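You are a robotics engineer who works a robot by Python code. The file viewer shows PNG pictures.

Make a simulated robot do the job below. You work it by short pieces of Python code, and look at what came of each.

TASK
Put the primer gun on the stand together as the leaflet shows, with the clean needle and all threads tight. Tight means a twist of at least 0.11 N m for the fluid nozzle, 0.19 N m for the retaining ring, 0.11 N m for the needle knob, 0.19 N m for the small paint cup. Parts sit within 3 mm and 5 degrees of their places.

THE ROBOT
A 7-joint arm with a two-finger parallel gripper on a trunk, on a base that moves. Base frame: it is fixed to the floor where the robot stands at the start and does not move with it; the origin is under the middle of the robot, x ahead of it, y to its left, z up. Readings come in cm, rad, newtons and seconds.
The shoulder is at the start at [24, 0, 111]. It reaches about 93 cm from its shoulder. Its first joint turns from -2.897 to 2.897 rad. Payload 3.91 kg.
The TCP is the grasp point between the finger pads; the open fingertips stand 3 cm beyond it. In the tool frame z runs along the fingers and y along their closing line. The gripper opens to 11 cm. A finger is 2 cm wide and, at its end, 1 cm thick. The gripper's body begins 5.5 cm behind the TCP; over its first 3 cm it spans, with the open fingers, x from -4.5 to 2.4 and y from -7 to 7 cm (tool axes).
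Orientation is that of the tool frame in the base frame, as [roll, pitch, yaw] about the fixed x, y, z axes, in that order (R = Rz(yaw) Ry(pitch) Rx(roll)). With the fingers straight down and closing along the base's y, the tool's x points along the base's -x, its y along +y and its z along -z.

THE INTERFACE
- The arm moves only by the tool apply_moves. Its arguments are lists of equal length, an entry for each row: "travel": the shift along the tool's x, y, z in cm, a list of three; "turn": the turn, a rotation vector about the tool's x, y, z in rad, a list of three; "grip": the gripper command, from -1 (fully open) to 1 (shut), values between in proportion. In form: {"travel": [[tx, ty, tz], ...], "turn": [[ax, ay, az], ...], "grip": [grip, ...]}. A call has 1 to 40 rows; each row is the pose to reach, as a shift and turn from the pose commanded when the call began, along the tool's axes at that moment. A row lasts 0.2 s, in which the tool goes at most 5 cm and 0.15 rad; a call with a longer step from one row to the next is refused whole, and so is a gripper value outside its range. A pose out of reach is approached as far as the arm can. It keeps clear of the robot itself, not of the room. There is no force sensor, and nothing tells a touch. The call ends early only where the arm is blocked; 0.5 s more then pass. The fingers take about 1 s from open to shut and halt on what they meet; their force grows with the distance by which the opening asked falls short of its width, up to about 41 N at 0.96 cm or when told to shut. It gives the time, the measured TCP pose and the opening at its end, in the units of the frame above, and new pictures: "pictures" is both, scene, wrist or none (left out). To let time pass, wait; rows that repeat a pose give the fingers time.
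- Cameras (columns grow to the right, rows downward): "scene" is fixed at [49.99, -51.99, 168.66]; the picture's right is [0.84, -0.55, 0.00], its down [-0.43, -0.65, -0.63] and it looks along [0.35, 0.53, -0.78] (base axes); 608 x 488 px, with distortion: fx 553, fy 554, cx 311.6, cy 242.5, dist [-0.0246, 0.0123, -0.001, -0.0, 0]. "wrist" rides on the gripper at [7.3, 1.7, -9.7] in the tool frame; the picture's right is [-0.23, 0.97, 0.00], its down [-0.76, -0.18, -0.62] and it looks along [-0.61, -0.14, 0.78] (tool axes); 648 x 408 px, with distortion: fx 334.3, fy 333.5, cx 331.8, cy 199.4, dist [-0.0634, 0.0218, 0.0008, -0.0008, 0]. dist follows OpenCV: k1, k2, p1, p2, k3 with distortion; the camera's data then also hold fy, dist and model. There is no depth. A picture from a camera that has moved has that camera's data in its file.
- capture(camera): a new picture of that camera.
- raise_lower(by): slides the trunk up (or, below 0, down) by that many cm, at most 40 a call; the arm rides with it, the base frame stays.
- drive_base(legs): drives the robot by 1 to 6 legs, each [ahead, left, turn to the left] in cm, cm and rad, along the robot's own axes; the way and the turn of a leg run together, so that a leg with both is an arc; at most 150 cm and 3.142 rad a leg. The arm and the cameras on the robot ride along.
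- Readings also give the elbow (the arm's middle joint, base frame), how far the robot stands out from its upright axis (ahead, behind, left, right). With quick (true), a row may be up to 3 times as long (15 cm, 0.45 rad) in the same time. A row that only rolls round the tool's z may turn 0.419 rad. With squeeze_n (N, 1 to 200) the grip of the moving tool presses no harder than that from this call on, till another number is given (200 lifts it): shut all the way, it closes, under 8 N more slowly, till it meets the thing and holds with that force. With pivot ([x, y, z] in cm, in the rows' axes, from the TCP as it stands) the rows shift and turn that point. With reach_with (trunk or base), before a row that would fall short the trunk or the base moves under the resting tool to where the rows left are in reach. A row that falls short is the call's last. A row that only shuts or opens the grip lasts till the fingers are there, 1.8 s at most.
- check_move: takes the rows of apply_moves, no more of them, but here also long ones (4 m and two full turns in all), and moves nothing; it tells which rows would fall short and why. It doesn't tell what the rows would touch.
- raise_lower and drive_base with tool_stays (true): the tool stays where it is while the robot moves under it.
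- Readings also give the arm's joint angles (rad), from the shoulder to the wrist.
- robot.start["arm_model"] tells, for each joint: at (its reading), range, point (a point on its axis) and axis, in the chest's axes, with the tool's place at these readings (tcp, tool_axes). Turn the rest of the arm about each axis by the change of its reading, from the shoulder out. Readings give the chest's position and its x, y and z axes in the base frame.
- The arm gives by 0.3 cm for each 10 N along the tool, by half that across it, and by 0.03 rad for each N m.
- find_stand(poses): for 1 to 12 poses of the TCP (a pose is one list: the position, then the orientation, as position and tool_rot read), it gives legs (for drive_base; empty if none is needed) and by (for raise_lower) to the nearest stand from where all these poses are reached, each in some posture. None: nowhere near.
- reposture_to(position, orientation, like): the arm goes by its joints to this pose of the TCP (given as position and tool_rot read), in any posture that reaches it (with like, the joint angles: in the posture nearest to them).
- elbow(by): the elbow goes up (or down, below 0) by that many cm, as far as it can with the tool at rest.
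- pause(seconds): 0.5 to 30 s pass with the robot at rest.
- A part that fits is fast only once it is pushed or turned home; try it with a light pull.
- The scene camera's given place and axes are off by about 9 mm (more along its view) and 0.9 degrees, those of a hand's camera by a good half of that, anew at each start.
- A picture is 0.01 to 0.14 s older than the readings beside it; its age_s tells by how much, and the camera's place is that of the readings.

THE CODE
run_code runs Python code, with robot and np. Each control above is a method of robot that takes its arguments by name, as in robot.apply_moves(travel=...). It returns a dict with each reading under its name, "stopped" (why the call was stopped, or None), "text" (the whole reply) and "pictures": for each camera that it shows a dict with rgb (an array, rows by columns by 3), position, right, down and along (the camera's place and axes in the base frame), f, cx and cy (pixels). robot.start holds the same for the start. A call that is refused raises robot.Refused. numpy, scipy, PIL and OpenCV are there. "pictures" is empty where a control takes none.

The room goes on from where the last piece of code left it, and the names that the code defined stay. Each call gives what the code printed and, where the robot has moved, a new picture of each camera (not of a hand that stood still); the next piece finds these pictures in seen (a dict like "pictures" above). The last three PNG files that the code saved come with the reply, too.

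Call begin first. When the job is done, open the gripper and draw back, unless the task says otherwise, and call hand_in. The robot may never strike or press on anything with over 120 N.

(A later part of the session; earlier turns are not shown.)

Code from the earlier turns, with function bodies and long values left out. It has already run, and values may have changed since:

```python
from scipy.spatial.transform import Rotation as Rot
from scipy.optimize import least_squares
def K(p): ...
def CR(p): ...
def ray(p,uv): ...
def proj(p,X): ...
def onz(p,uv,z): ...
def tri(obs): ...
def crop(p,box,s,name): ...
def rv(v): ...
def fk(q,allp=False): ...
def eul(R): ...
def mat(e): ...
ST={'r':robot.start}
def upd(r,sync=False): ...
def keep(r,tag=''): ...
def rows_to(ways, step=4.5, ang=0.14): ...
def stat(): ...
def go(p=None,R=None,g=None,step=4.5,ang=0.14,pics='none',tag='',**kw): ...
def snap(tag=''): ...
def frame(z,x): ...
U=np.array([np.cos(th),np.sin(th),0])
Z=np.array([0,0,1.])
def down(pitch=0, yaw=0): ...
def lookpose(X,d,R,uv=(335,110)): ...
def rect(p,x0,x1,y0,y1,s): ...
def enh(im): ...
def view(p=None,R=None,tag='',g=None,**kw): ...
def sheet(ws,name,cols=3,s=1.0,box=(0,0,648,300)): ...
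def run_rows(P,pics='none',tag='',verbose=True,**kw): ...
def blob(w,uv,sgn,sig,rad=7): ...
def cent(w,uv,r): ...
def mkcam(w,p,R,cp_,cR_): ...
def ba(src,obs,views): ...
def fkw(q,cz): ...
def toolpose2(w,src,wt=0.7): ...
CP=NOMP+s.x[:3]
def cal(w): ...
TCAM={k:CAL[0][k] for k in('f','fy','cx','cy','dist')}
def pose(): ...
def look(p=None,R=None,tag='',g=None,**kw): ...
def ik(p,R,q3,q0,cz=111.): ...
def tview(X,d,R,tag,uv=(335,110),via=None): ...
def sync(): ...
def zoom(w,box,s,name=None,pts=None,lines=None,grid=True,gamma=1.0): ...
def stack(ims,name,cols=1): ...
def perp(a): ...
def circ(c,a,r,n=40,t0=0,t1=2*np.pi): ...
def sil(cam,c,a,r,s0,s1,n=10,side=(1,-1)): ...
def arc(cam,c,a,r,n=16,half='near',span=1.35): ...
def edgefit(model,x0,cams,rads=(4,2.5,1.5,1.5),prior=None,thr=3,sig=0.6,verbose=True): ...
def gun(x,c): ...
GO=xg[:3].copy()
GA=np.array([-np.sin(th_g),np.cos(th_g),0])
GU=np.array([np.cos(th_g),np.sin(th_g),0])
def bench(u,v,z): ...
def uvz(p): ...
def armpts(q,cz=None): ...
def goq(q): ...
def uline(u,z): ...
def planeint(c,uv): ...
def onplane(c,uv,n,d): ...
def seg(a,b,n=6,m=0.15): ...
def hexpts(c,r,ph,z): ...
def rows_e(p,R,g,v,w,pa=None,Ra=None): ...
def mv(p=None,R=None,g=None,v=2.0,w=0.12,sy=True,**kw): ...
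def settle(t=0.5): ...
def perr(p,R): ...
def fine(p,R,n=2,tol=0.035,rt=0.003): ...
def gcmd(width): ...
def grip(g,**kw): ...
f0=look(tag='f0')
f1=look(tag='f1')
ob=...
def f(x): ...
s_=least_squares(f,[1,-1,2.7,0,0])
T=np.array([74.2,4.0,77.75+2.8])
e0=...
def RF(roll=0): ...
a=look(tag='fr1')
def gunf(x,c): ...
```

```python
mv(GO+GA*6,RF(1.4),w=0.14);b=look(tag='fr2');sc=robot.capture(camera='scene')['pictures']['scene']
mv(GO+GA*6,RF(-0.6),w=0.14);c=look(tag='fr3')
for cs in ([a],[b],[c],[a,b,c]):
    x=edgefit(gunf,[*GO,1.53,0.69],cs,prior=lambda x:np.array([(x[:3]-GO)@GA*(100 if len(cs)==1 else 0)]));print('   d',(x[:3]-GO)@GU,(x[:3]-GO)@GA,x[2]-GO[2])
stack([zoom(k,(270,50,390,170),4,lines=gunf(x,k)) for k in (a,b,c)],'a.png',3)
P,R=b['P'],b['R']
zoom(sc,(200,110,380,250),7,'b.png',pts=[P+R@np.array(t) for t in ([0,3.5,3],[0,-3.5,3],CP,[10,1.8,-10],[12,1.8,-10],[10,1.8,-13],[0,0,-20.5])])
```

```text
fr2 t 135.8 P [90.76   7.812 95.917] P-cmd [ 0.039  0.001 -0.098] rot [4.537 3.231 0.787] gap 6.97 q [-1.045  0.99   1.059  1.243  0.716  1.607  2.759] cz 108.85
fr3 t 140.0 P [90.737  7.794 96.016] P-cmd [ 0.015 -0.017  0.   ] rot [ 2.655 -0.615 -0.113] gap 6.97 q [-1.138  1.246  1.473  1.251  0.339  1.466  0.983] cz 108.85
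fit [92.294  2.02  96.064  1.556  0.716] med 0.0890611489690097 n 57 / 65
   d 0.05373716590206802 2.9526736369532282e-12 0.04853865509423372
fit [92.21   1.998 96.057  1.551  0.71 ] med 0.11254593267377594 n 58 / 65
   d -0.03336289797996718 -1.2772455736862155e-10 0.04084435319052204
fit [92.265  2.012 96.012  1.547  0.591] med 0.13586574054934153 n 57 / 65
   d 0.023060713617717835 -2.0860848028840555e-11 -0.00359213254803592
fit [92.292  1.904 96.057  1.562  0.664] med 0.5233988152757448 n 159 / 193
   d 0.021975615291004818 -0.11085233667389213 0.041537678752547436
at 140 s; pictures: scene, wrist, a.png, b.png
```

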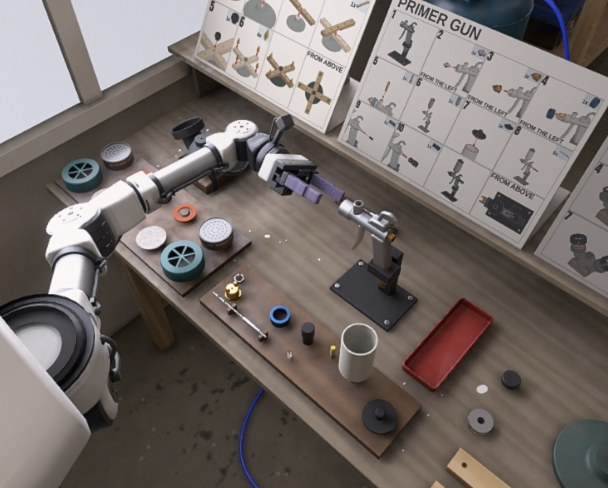

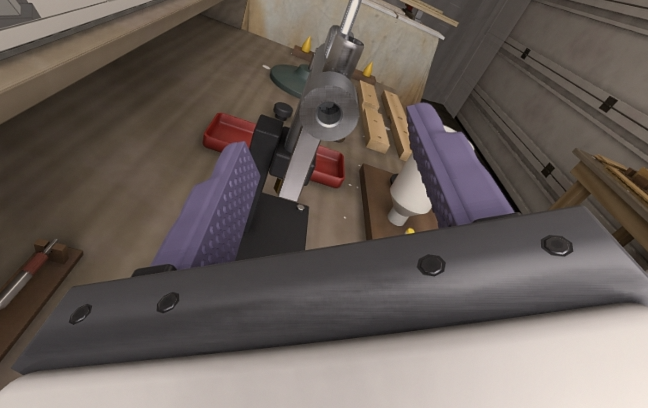

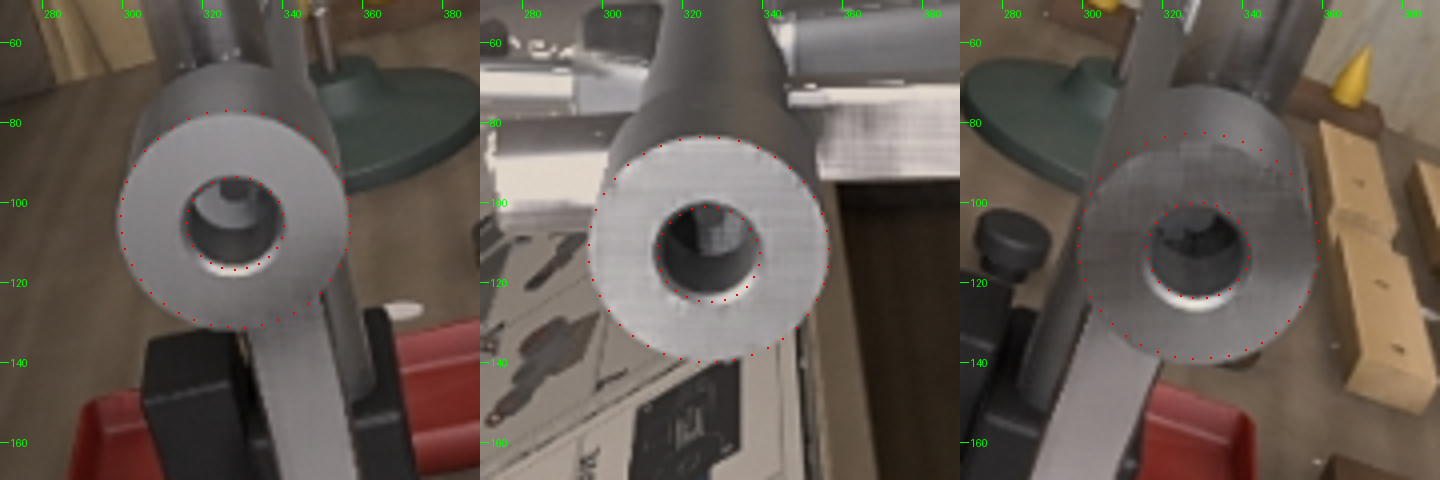

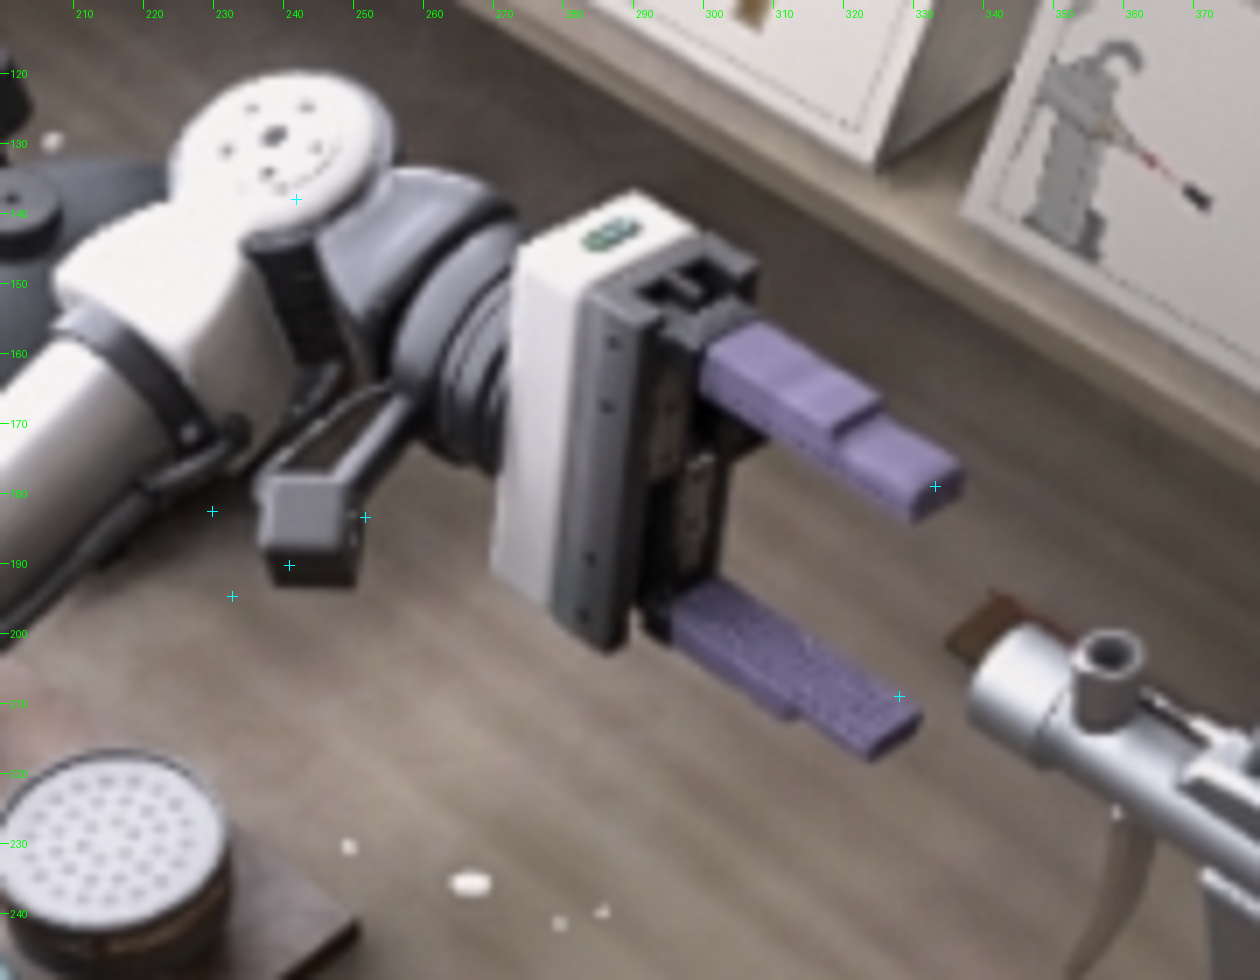

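```python
GO=GO+0.015*GU+0.025*Z
mv(GO+GA*10+Z*4,rv(U*0.5)@RF(0),v=2)
mv(bench(76,-9,98),down(0)@rv([0,0,-0.8]),g=gcmd(3.2),v=2.5)
NP=np.array([73.41,10.225,80.56+0.12]);Rn=down(0,0.015)
mv(NP+[0,0,7],Rn,v=2);mv(NP+[0,0,3.5],Rn,v=0.7);fine(NP+[0,0,3.5],Rn)
a=look(tag='n3')
def noz(x,c):
    t=hexpts(x[:2],x[2],x[3],x[4]);return [seg(t[k],t[(k+1)%6]) for k in range(6)]
zoom(a,(250,50,410,190),7,'a.png',lines=noz([73.41,10.225,1.025,0.27,78.55],a),pts=[[73.41,10.225,79.58]])
print(onz(a,proj(a,[73.41,10.225,79.58])[0],79.58))
```

```text
fine [ 0.044 -0.015  0.01 ] [-6.954  3.242 -3.096] q [-1.45   1.614  1.703  2.131  1.597  1.436  2.45 ] cz 108.52
n3 t 151.7 P [73.448 10.205 84.114] P-cmd [0.03  0.051 0.01 ] rot [ 2.501  1.977 -1.97 ] gap 3.17 q [-1.45   1.614  1.703  2.131  1.597  1.436  2.45 ] cz 108.52
[73.41  10.225 79.58 ]
at 152 s; pictures: scene, wrist, a.png
```

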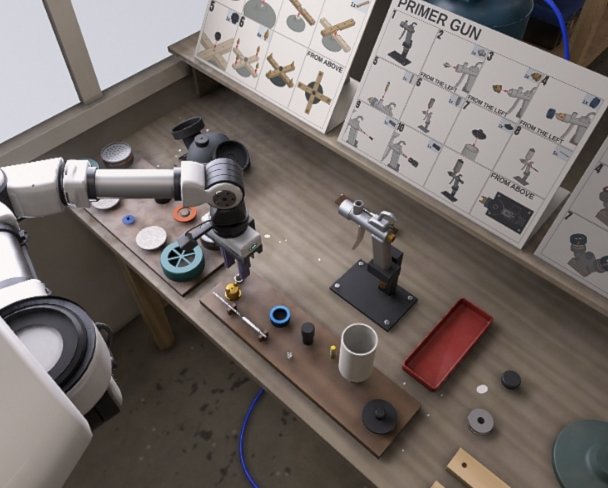

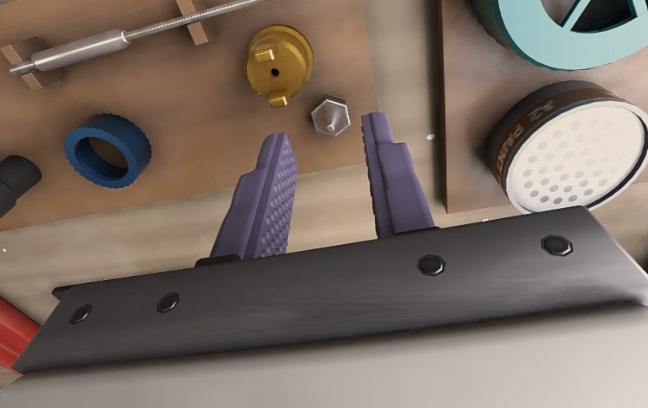

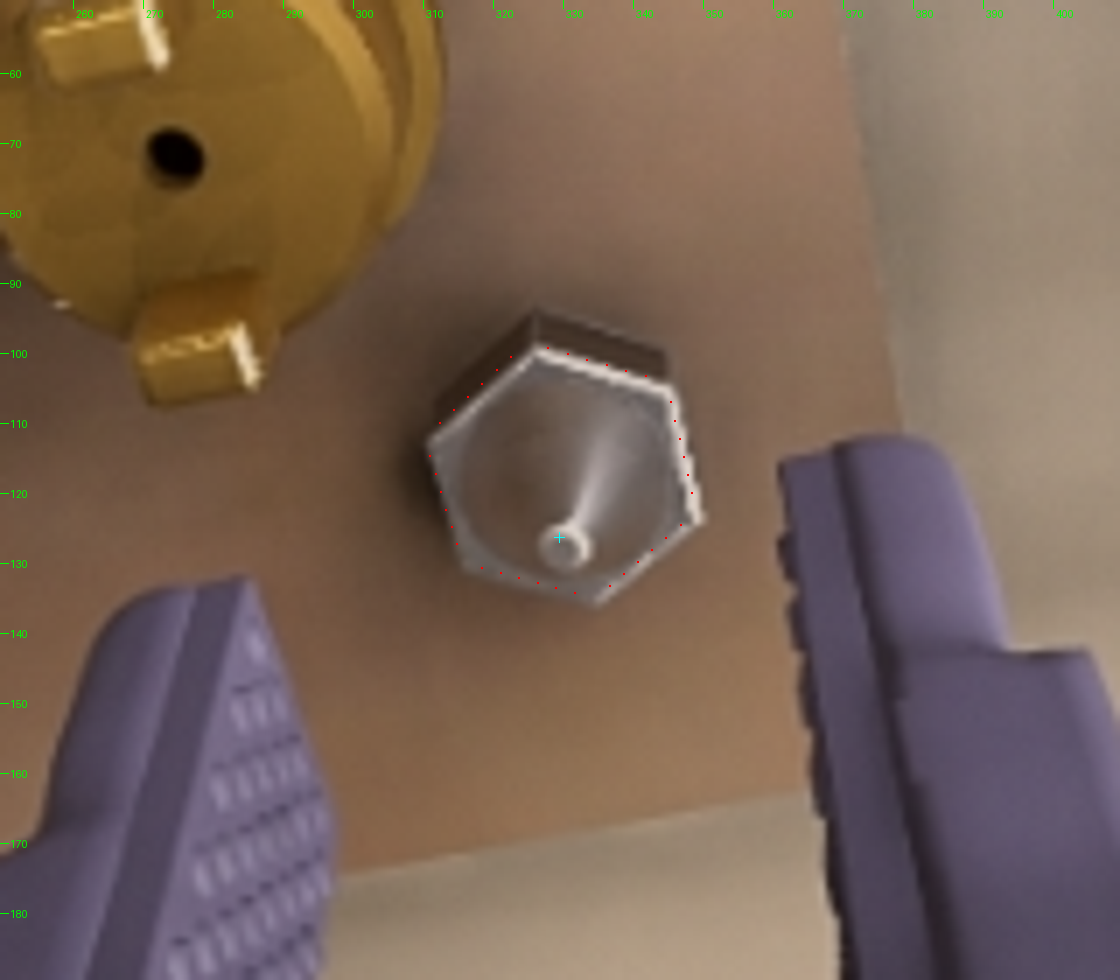

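```python
tip=onz(a,(330.3,127.5),79.58);print(tip)
NP[:2]=(NP[:2]+tip[:2])/2
mv(NP+[0,0,0.5],Rn,v=0.4);mv(NP,Rn,v=0.2);fine(NP,Rn,n=2)
b=look(tag='n4')
grip(1,squeeze_n=25);c=look(tag='n5')
stack([zoom(k,(270,90,390,210),6,pts=[k['P']+k['R']@np.array([0,0,z]) for z in (1.0,2.05,2.85)]) for k in (b,c)],'a.png',2)
```

```text
[73.474 10.268 79.58 ]
fine [-0.004  0.003  0.02 ] [ 1.078 -1.561 -2.057] q [-1.442  1.576  1.778  2.121  1.677  1.391  2.44 ] cz 108.52
n4 t 156.6 P [73.43  10.238 80.66 ] P-cmd [-0.011 -0.008 -0.02 ] rot [-0.727 -1.67   2.287] gap 3.17 q [-1.442  1.576  1.778  2.121  1.677  1.391  2.44 ] cz 108.52
gap 1.74
n5 t 159.0 P [73.434 10.264 80.671] P-cmd [-0.008  0.017 -0.009] rot [-1.985 -2.726 -6.132] gap 1.74 q [-1.442  1.576  1.778  2.121  1.679  1.391  2.431] cz 108.52
at 159 s; pictures: scene, wrist, a.png
```

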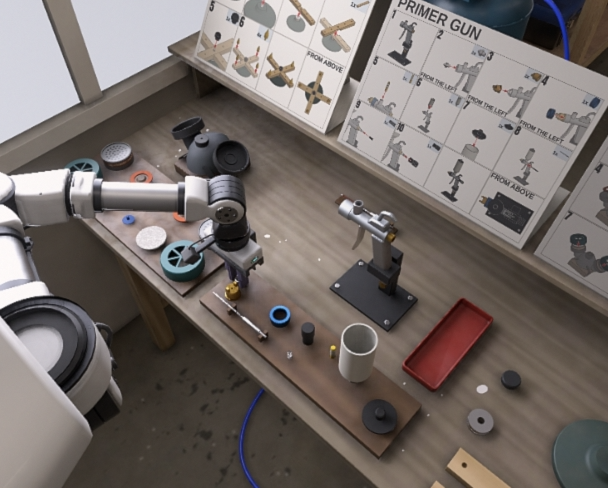

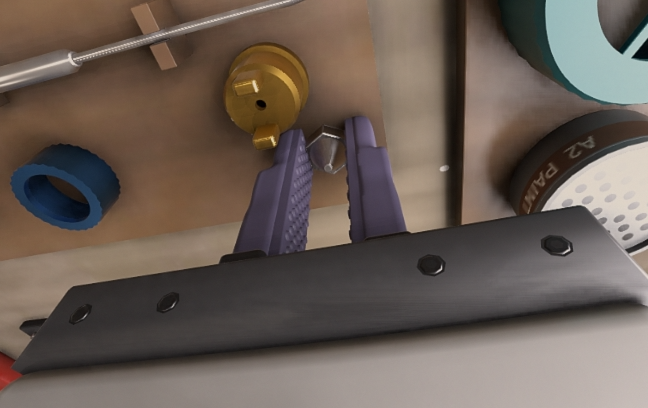

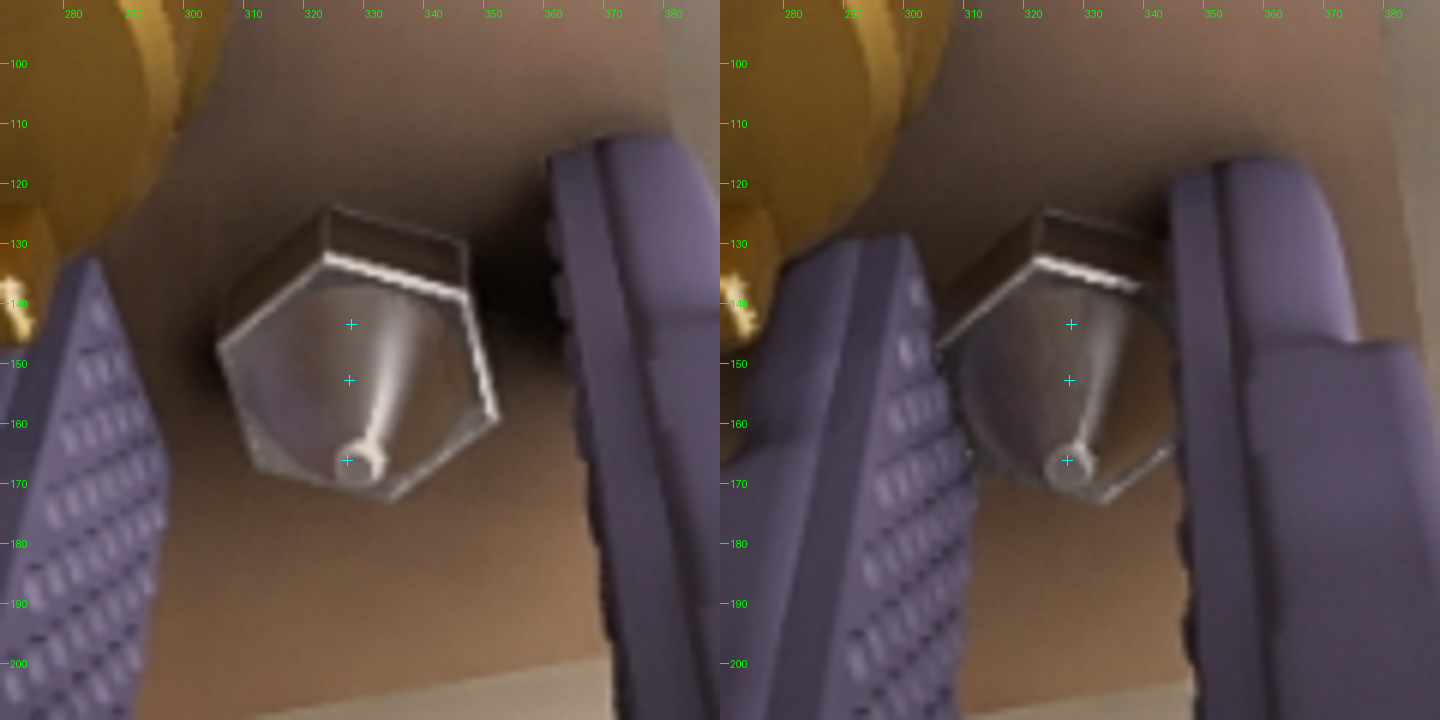

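```python
mv(ST['cp']+[0,0,2],v=0.25,sy=False);a=look(tag='n6')
mv(ST['cp']+[0,0,6],v=1.2)
mv(bench(78,-9,98),down(0)@rv([0,0,-0.8]),v=2.5)
mv(GO+GA*10+Z*4,rv(U*0.5)@RF(-0.3),v=2.5)
mv(GO+GA*7,RF(-0.7),v=1.5);mv(GO+GA*5.5,RF(-0.7),v=0.5);fine(GO+GA*5.5,RF(-0.7))
b=look(tag='n7');sc=robot.capture(camera='scene')['pictures']['scene']
stack([zoom(k,(270,80,390,200),6,pts=[k['P']+k['R']@np.array([0,0,z]) for z in (1.0,2.05,2.85)],lines=gunf([*GO,1.55,.71],k) if k is b else None) for k in (a,b)],'a.png',2)
zoom(sc,(290,160,380,240),10,'b.png')
```

```text
n6 t 161.7 P [73.443 10.264 82.62 ] P-cmd [ 0.002  0.018 -0.06 ] rot [-2.021 -1.57  -6.009] gap 1.74 q [-1.447  1.604  1.738  2.131  1.634  1.412  2.433] cz 108.52
fine [-0.053 -0.023 -0.023] [ 0.13   2.334 -6.126] q [-1.131  1.225  1.463  1.251  0.361  1.47   0.878] cz 109.42
n7 t 175.8 P [90.849  7.306 96.047] P-cmd [-0.002  0.107 -0.053] rot [ 1.277 -1.011 -3.079] gap 1.74 q [-1.131  1.225  1.463  1.251  0.361  1.47   0.878] cz 109.42
at 176 s; pictures: scene, wrist, a.png, b.png
```

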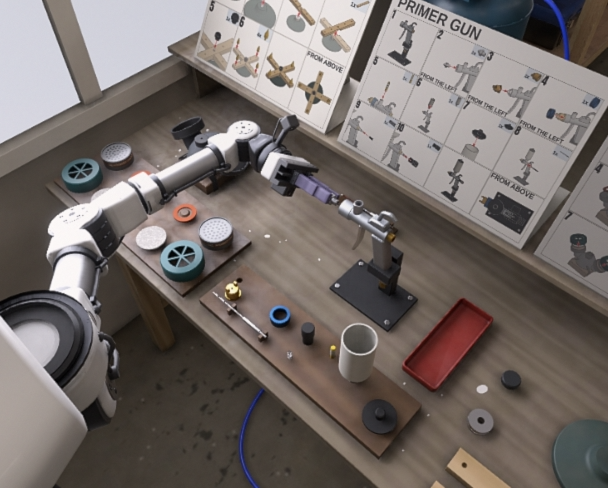

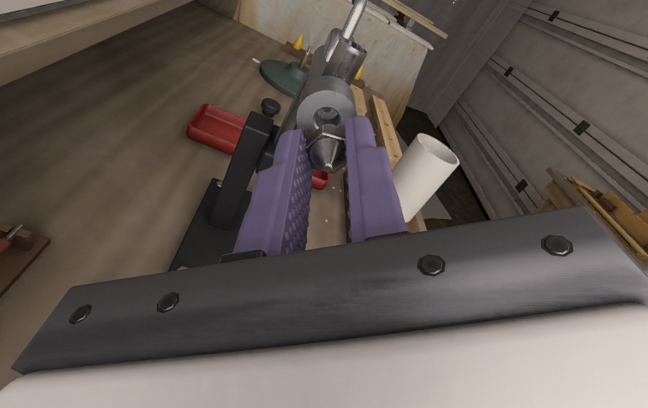

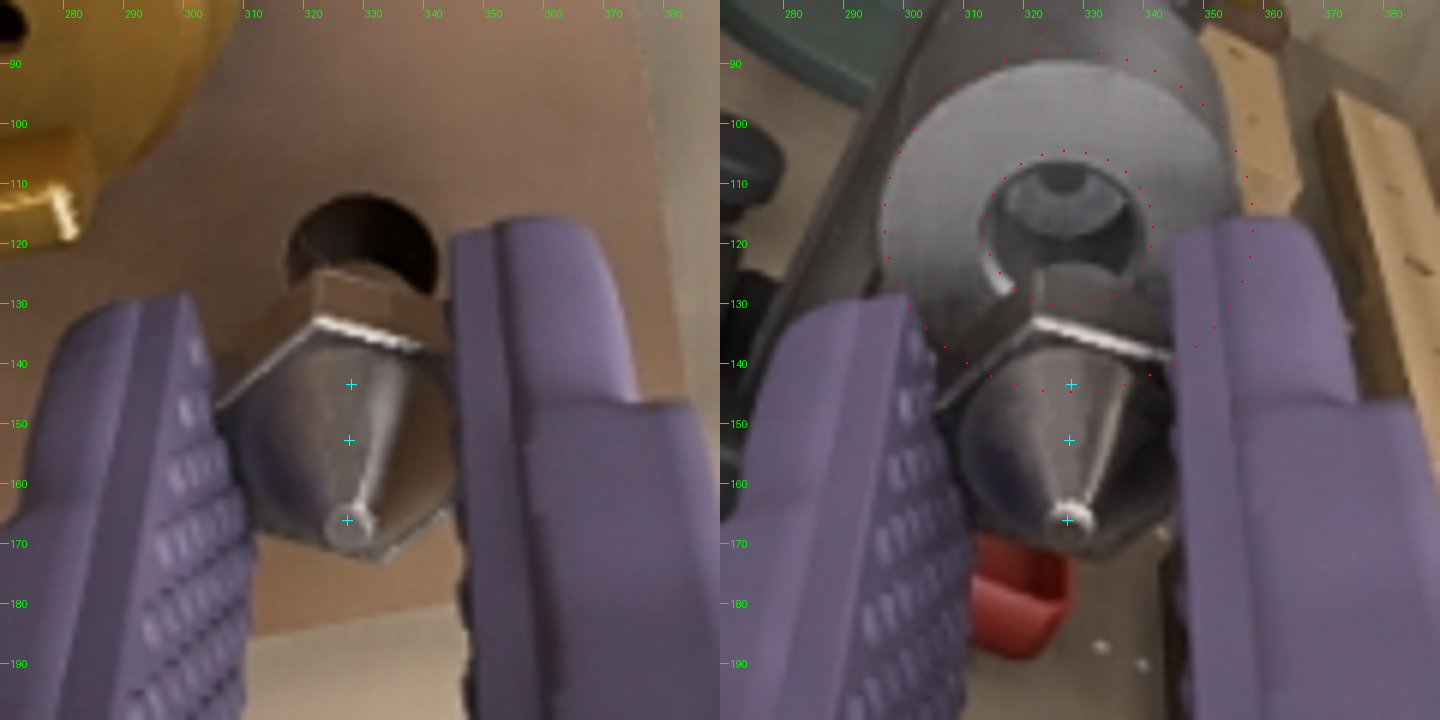

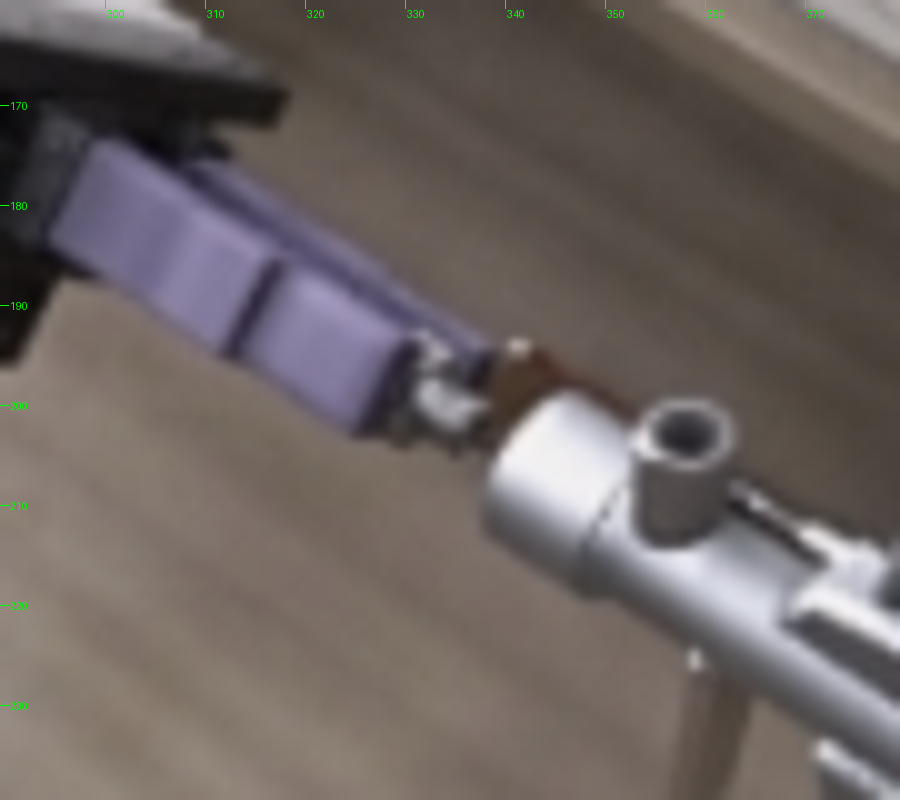

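```python
def arcimg(c,ctr,a,r,span=1.3,n=20,far=False):
    return arc(c,ctr,a,r,n,'far' if far else 'near',span)
def face_tool(c,rs=((1.55,1.3),(0.71,1.3)),ctr=None,ax=None,show=None,rads=(4,2.5,1.5)):
    ctr=GO if ctr is None else ctr;ax=GA if ax is None else ax;b1,b2=perp(ax)
    mdl=lambda x,c:[arcimg(c,ctr+x[0]*b1+x[1]*b2,ax,r,sp) for r,sp in rs]
    x=edgefit(mdl,[0,0],[c],rads=rads,verbose=False);X=ctr+x[0]*b1+x[1]*b2;t=c['R'].T@(X-c['P'])
    print('target in tool',t,'shift',X-ctr)
    if show: zoom(c,(270,70,390,200),6,show,lines=mdl(x,c))
    return t
def tmv(d=(0,0,0),roll=0,v=0.25,w=0.12,g=None,**kw):
    return mv(ST['cp']+ST['cR']@np.array(d,float),ST['cR']@rv([0,0,roll]),g,v=v,w=w,sy=False,**kw)
def gs(tag='',ctr=None,pr=True):
    ctr=GO if ctr is None else ctr
    P,R=pose();c=ST['cp']-ctr;d=P-ctr;w=Rot.from_matrix(ST['cR'].T@R).as_rotvec()
    roll=Rot.from_matrix(RF(0).T@R).as_rotvec()[2]
    if pr: print('%s cmd a %.2f | a %.3f u %.3f z %.3f | lag %.3f | roll %.3f rlag %s q7 %.3f gap %.2f cz %.2f'%(tag,c@GA,d@GA,d@GU,d[2],(d-c)@GA,roll,np.round(w*1000,1),ST['q'][6],ST['r']['finger_gap'],ST['r']['chest position'][2]))
    return d@GA,(d-c)@GA
print('nozzle tip',onplane(TCAM,(327.7,166.6),[0,0,1],1.08))
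t=face_tool(b)
tmv([t[0],t[1],t[2]-4.5]);c=look(tag='n8');t=face_tool(c,((1.55,1.1),(0.71,0.9)),show='a.png')
```

```text
nozzle tip [-0.069 -0.008  1.08 ]
target in tool [-0.04  -0.121  5.48 ] shift [ 0.014  0.004 -0.107]
n8 t 177.5 P [91.179  6.46  95.98 ] P-cmd [ 0.02   0.194 -0.012] rot [ 2.299 -1.209 -1.226] gap 1.74 q [-1.126  1.22   1.463  1.269  0.367  1.447  0.876] cz 109.42
target in tool [-0.041  0.021  4.579] shift [ 0.018  0.005 -0.086]
at 178 s; pictures: scene, wrist, a.png
```

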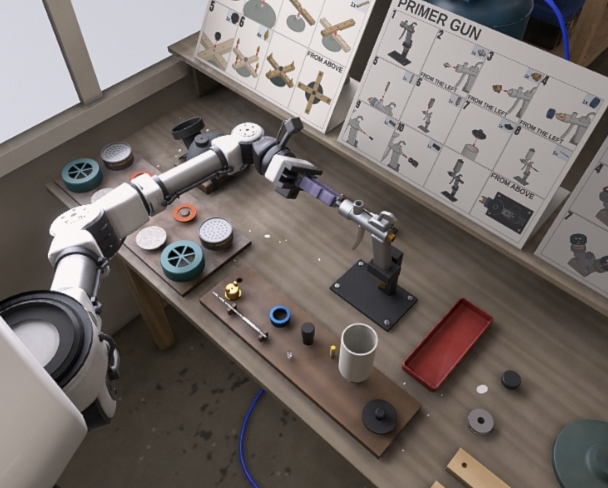

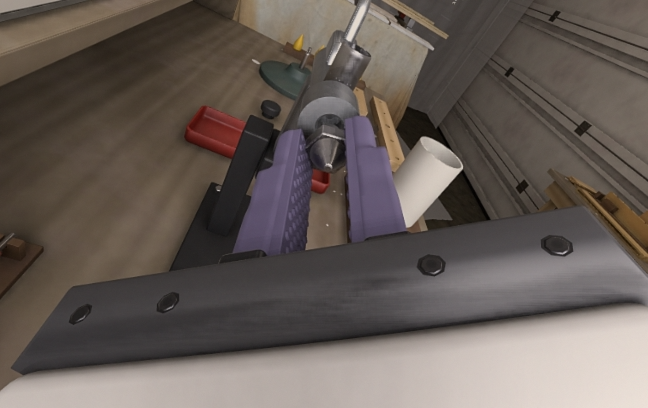

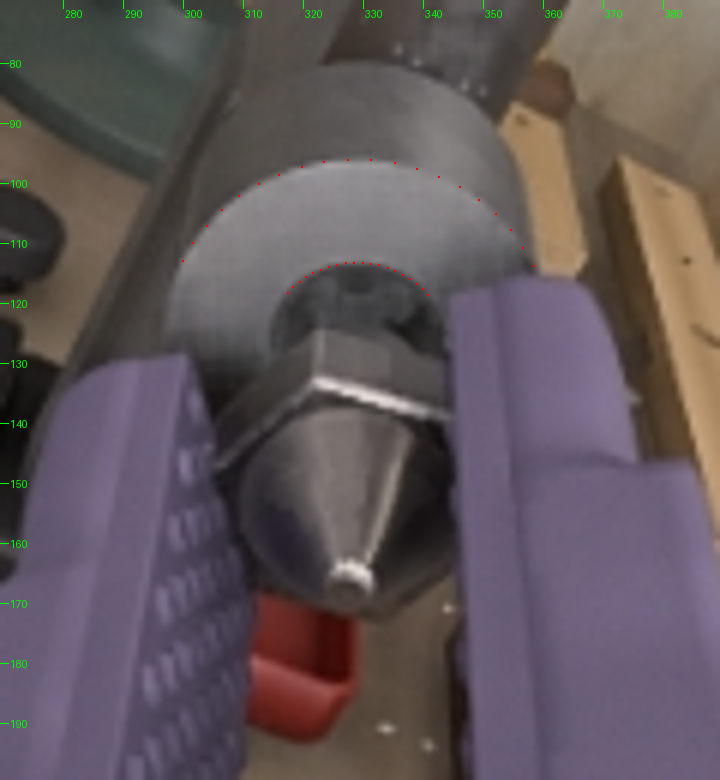

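```python
a0,l0=gs('start')
for k in range(12):
    tmv([0,0,0.15]);settle();a_,l=gs(str(k))
    if l-l0>0.17: break
c=look(tag='n9');zoom(c,(270,70,390,200),6,'a.png')
```

```text
start cmd a 4.40 | a 4.574 u 0.085 z -0.084 | lag 0.178 | roll -0.700 rlag [ 2.3 -1.  -1. ] q7 0.876 gap 1.74 cz 109.42
0 cmd a 4.25 | a 4.375 u 0.060 z -0.127 | lag 0.129 | roll -0.701 rlag [ 1.9 -0.2 -1.8] q7 0.874 gap 1.74 cz 109.42
1 cmd a 4.10 | a 4.183 u 0.084 z -0.122 | lag 0.087 | roll -0.702 rlag [ 1.1  0.8 -2.8] q7 0.873 gap 1.74 cz 109.42
2 cmd a 3.95 | a 4.017 u 0.020 z -0.093 | lag 0.071 | roll -0.700 rlag [ 1.  -1.2 -1.2] q7 0.873 gap 1.74 cz 109.42
3 cmd a 3.80 | a 3.958 u 0.061 z -0.130 | lag 0.162 | roll -0.700 rlag [ 1.6  0.8 -0.9] q7 0.873 gap 1.74 cz 109.42
4 cmd a 3.65 | a 3.854 u 0.047 z -0.062 | lag 0.208 | roll -0.701 rlag [ 1.4  1.3 -1.7] q7 0.871 gap 1.74 cz 109.43
5 cmd a 3.50 | a 3.529 u 0.071 z -0.067 | lag 0.033 | roll -0.701 rlag [ 0.6  0.7 -2.3] q7 0.869 gap 1.74 cz 109.43
6 cmd a 3.35 | a 3.454 u 0.080 z -0.026 | lag 0.108 | roll -0.701 rlag [ 3.2  3.2 -2.2] q7 0.867 gap 1.73 cz 109.42
7 cmd a 3.20 | a 3.518 u 0.090 z -0.015 | lag 0.322 | roll -0.701 rlag [ 3.2  3.5 -2.1] q7 0.867 gap 1.73 cz 109.43
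8 cmd a 3.05 | a 3.465 u 0.089 z -0.022 | lag 0.419 | roll -0.701 rlag [ 4.1  2.2 -1.8] q7 0.867 gap 1.73 cz 109.43
n9 t 186.9 P [91.482  5.377 96.064] P-cmd [-0.011  0.419  0.071] rot [ 3.893  2.17  -1.631] gap 1.73 q [-1.126  1.213  1.463  1.299  0.374  1.415  0.867] cz 109.43
at 187 s; pictures: scene, wrist, a.png
```

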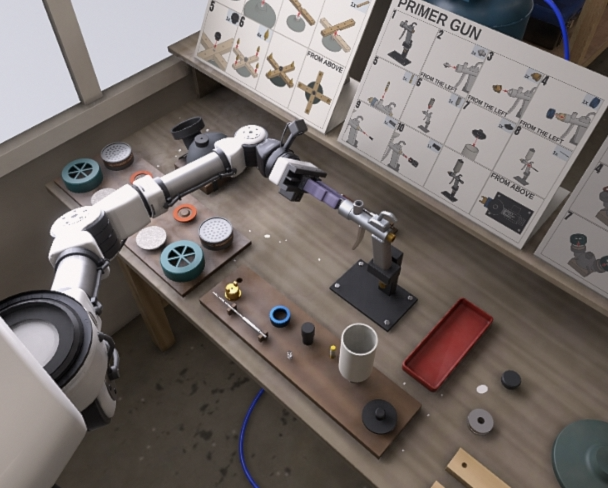

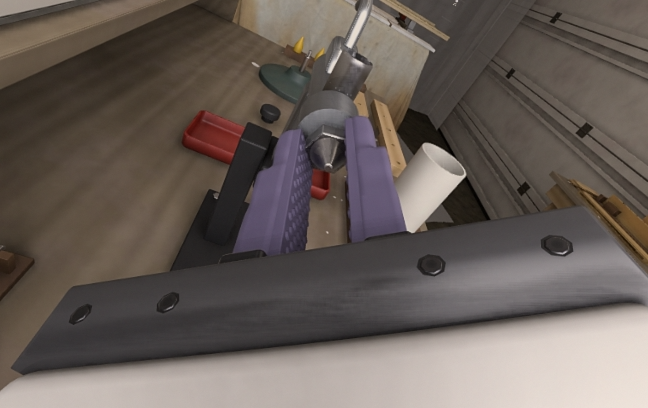

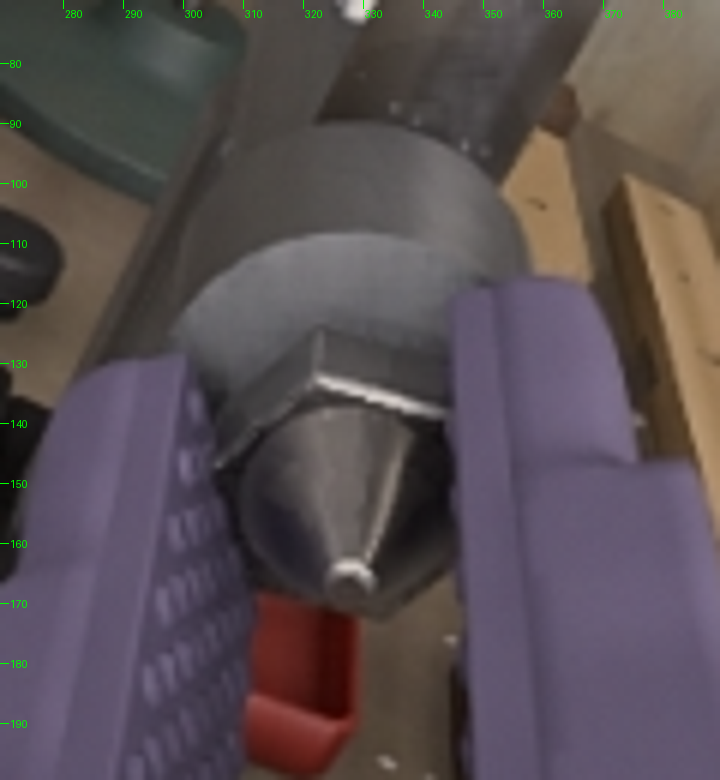

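```python
tmv([0,0,-0.12]);settle();gs('eased')
for k in range(3):
    tmv([0,0,0.02],roll=0.698,w=0.12);settle();gs(str(k))
c=look(tag='n10');zoom(c,(270,70,390,200),6,'a.png')
```

```text
eased cmd a 3.17 | a 3.438 u 0.071 z -0.014 | lag 0.272 | roll -0.700 rlag [ 4.2  2.1 -0.7] q7 0.867 gap 1.73 cz 109.43
0 cmd a 3.15 | a 3.473 u -0.003 z 0.040 | lag 0.327 | roll 0.000 rlag [4.4 2.2 1.1] q7 1.480 gap 1.73 cz 109.40
1 cmd a 3.13 | a 3.454 u -0.051 z -0.055 | lag 0.328 | roll 0.696 rlag [ 3.9  0.6 -1.1] q7 2.087 gap 1.73 cz 109.40
2 cmd a 3.11 | a 3.432 u -0.070 z -0.102 | lag 0.326 | roll 1.396 rlag [-1.2  0.2  0.5] q7 2.733 gap 1.73 cz 109.42
n10 t 195.6 P [91.307  5.33  95.955] P-cmd [-0.171  0.314 -0.039] rot [-1.097  0.013  0.523] gap 1.73 q [-1.033  0.951  1.056  1.3    0.756  1.567  2.733] cz 109.42
at 196 s; pictures: scene, wrist, a.png
```

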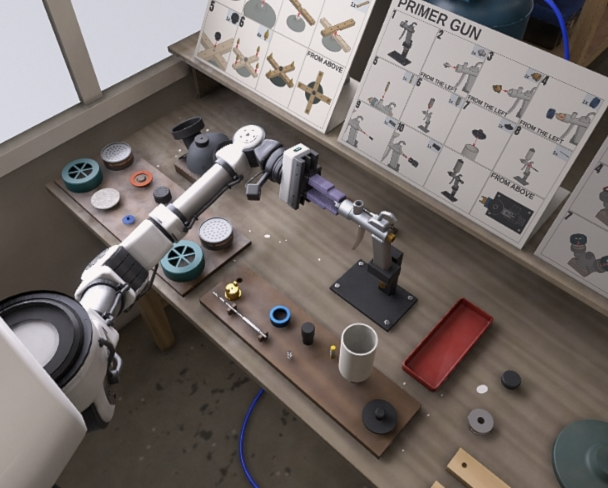

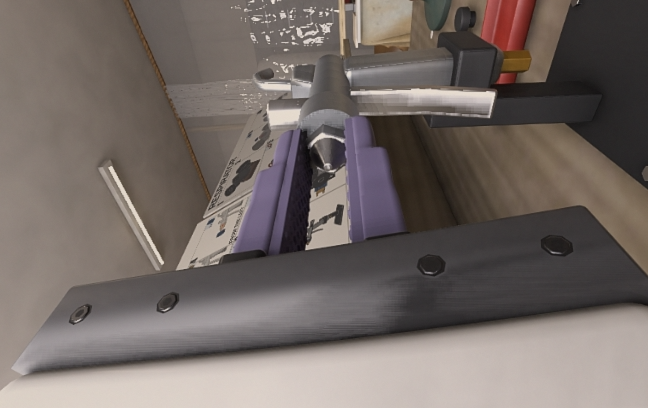

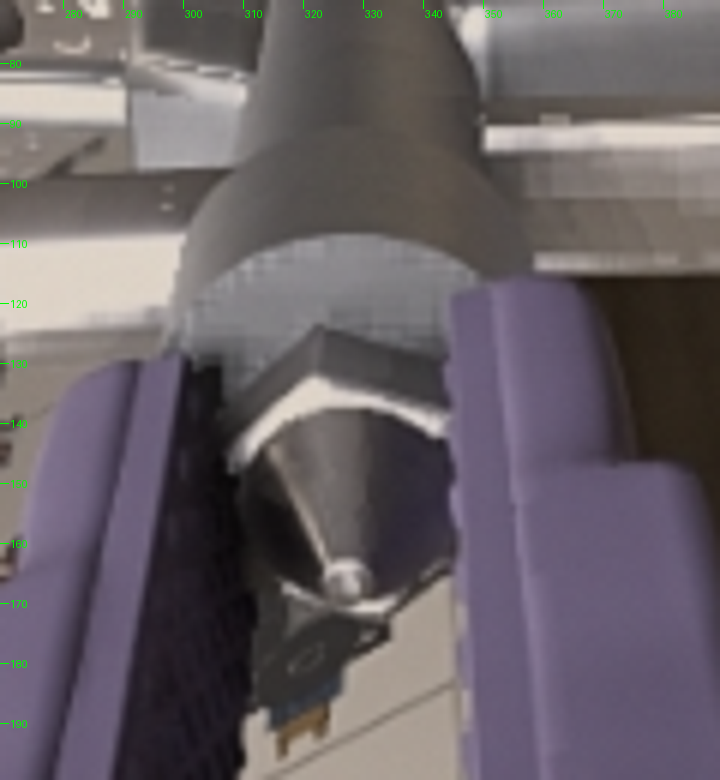

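```python
print(uvz(np.array(ST['r']['elbow'])))
for k in range(4):
    tmv([0,0,-0.15]);settle();gs(str(k))
```

```text
[54.263  0.462 89.99 ]
0 cmd a 3.26 | a 3.432 u -0.070 z -0.102 | lag 0.176 | roll 1.396 rlag [-0.8  0.2  0.5] q7 2.733 gap 1.73 cz 109.42
1 cmd a 3.41 | a 3.391 u -0.098 z -0.077 | lag -0.015 | roll 1.397 rlag [-1.   0.7  2.2] q7 2.733 gap 1.73 cz 109.42
2 cmd a 3.56 | a 3.432 u -0.070 z -0.102 | lag -0.124 | roll 1.396 rlag [-0.8  0.   0.5] q7 2.733 gap 1.73 cz 109.42
3 cmd a 3.71 | a 3.347 u -0.093 z -0.108 | lag -0.359 | roll 1.396 rlag [-2.1  3.1  0.5] q7 2.733 gap 1.73 cz 109.42
at 199 s; pictures: scene, wrist
```

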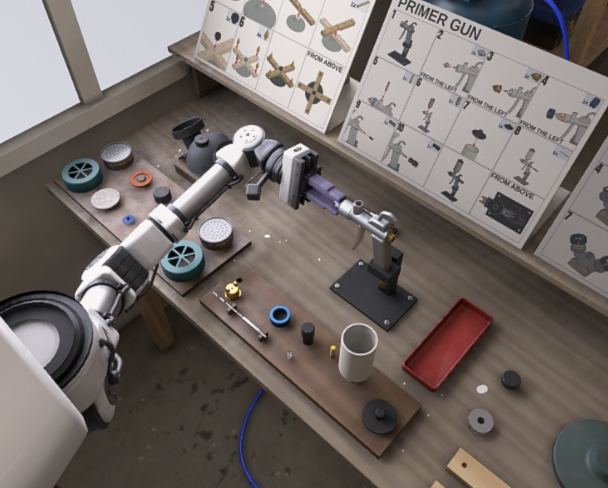

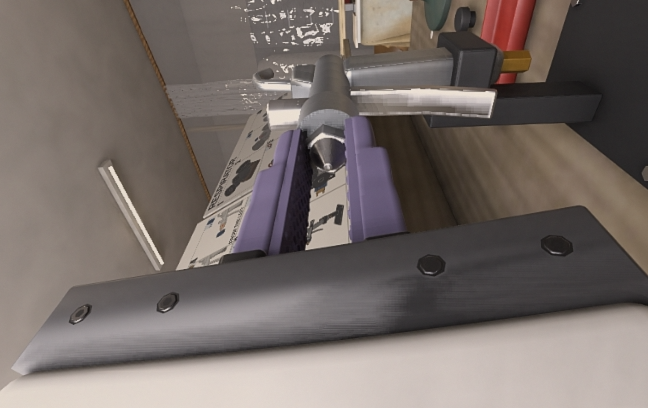

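```python
def axto(a,ctr=None,ax=None,**kw):
    ctr=GO if ctr is None else ctr;ax=GA if ax is None else ax
    return mv(ST['cp']+ax*(a-(ST['cp']-ctr)@ax),sy=False,v=0.25,**kw)
def rl(): 
    P,R=pose();return Rot.from_matrix(ST['cR'].T@R).as_rotvec()[2]*1000
def stroke(total,n,feed,lim=4.0,gtol=0.05,st=gs):
    g0=ST['r']['finger_gap'];r0=rl()
    for k in range(n):
        tmv([0,0,feed/n],roll=total/n,w=0.12);settle();r_=rl()
        if r_-r0<-lim or abs(ST['r']['finger_gap']-g0)>gtol:
            st('RESIST at %d/%d'%(k+1,n));return k+1
    st('end');return 0
axto(3.36);settle();gs()
for i in range(3):
    grip(gcmd(3.0));tmv(roll=-2.094,w=0.14);settle();gs('open');print(uvz(np.array(ST['r']['elbow'])))
    grip(1,squeeze_n=10);gs('shut')
    res=stroke(2.094,6,0.05)
    if res: break
c=look(tag='n11');zoom(c,(270,70,390,200),6,'a.png')
```

```text
cmd a 3.36 | a 3.431 u -0.084 z -0.047 | lag 0.071 | roll 1.398 rlag [-1.5 -0.2  2.7] q7 2.733 gap 1.73 cz 109.42
gap 3.04
open cmd a 3.36 | a 3.451 u -0.017 z -0.138 | lag 0.091 | roll -0.698 rlag [-2.2  1.7  0.5] q7 0.880 gap 3.04 cz 109.42
[53.918  5.199 97.37 ]
gap 1.79
shut cmd a 3.36 | a 3.450 u -0.020 z -0.138 | lag 0.090 | roll -0.698 rlag [-2.2  1.7  0.5] q7 0.880 gap 1.79 cz 109.42
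end cmd a 3.31 | a 3.434 u 0.010 z -0.035 | lag 0.124 | roll 1.399 rlag [ 0.8 -4.4  3.5] q7 2.723 gap 1.79 cz 109.35
gap 2.99
open cmd a 3.31 | a 3.416 u 0.078 z 0.071 | lag 0.106 | roll -0.698 rlag [3.1 6.  0.7] q7 0.866 gap 2.99 cz 109.61
[53.559  5.168 96.97 ]
gap 1.78
shut cmd a 3.31 | a 3.363 u 0.042 z 0.088 | lag 0.053 | roll -0.698 rlag [1.9 5.1 1.3] q7 0.866 gap 1.78 cz 109.61
end cmd a 3.26 | a 3.373 u -0.013 z 0.031 | lag 0.113 | roll 1.399 rlag [-2.7  0.6  3.4] q7 2.726 gap 1.79 cz 109.57
gap 3.0
open cmd a 3.26 | a 3.340 u 0.046 z -0.006 | lag 0.080 | roll -0.700 rlag [-1.4  2.  -0.8] q7 0.862 gap 3.00 cz 109.62
[53.824  4.955 96.76 ]
gap 1.76
shut cmd a 3.26 | a 3.286 u 0.007 z 0.019 | lag 0.026 | roll -0.697 rlag [-3.   0.7  2. ] q7 0.864 gap 1.76 cz 109.62
end cmd a 3.21 | a 3.368 u -0.016 z -0.112 | lag 0.158 | roll 1.394 rlag [ 3.2 -1.4 -1.3] q7 2.724 gap 1.76 cz 109.52
n11 t 252.3 P [91.39   5.245 95.949] P-cmd [-0.065  0.127 -0.043] rot [ 3.097 -1.395 -0.985] gap 1.76 q [-1.025  0.939  1.037  1.3    0.77   1.571  2.724] cz 109.52
at 252 s; pictures: scene, wrist, a.png
```

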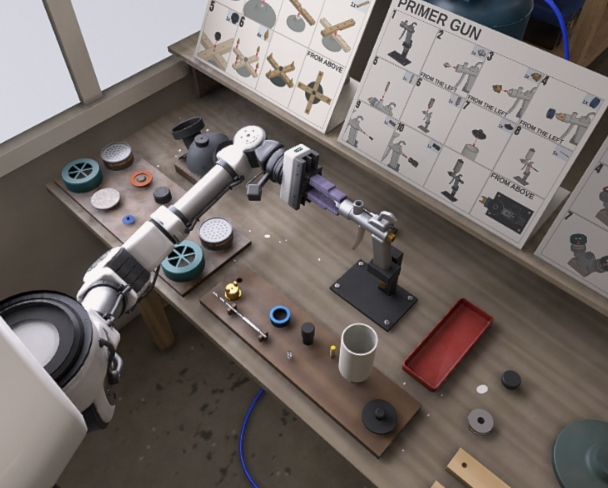

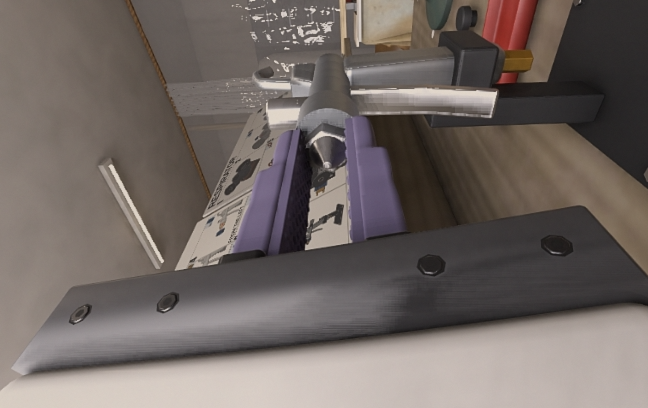

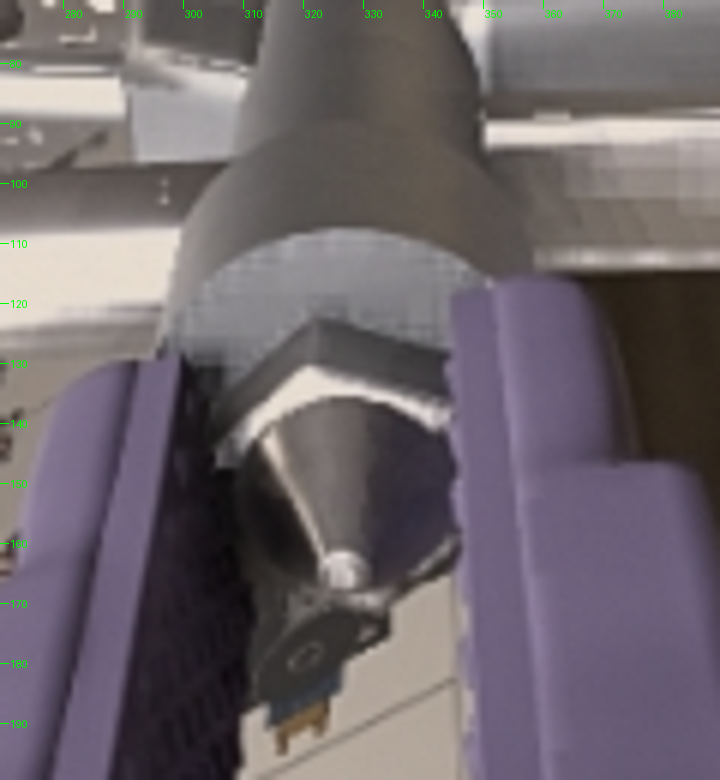

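```python
def tipz(c):
    # nozzle tip: brightest/nearest blob position is read by eye; here only the picture
    return zoom(c,(290,90,370,190),5)
ims=[]
for i in range(6):
    grip(gcmd(3.0));mv(ST['cp']+GA*(3.14-(ST['cp']-GO)@GA),ST['cR']@rv([0,0,-2.094]),w=0.14,sy=False);settle()
    grip(1,squeeze_n=10);gs('shut')
    res=stroke(2.094,6,0.035)
    ims.append(tipz(look(tag='n12')))
    if res: break
stack(ims,'a.png',3)
```

```text
gap 3.01
gap 1.77
shut cmd a 3.14 | a 3.211 u 0.043 z -0.001 | lag 0.071 | roll -0.695 rlag [ 1.6 -0.8  4.2] q7 0.864 gap 1.77 cz 109.48
RESIST at 4/6 cmd a 3.12 | a 3.153 u -0.030 z 0.032 | lag 0.036 | roll 0.695 rlag [-1.7  0.3 -2. ] q7 2.084 gap 1.77 cz 109.61
n12 t 266.4 P [91.431  5.048 96.066] P-cmd [-0.047  0.021  0.073] rot [-0.866  1.49  -3.854] gap 1.77 q [-1.066  1.012  1.168  1.304  0.663  1.517  2.082] cz 109.61
at 266 s; pictures: scene, wrist, a.png
```

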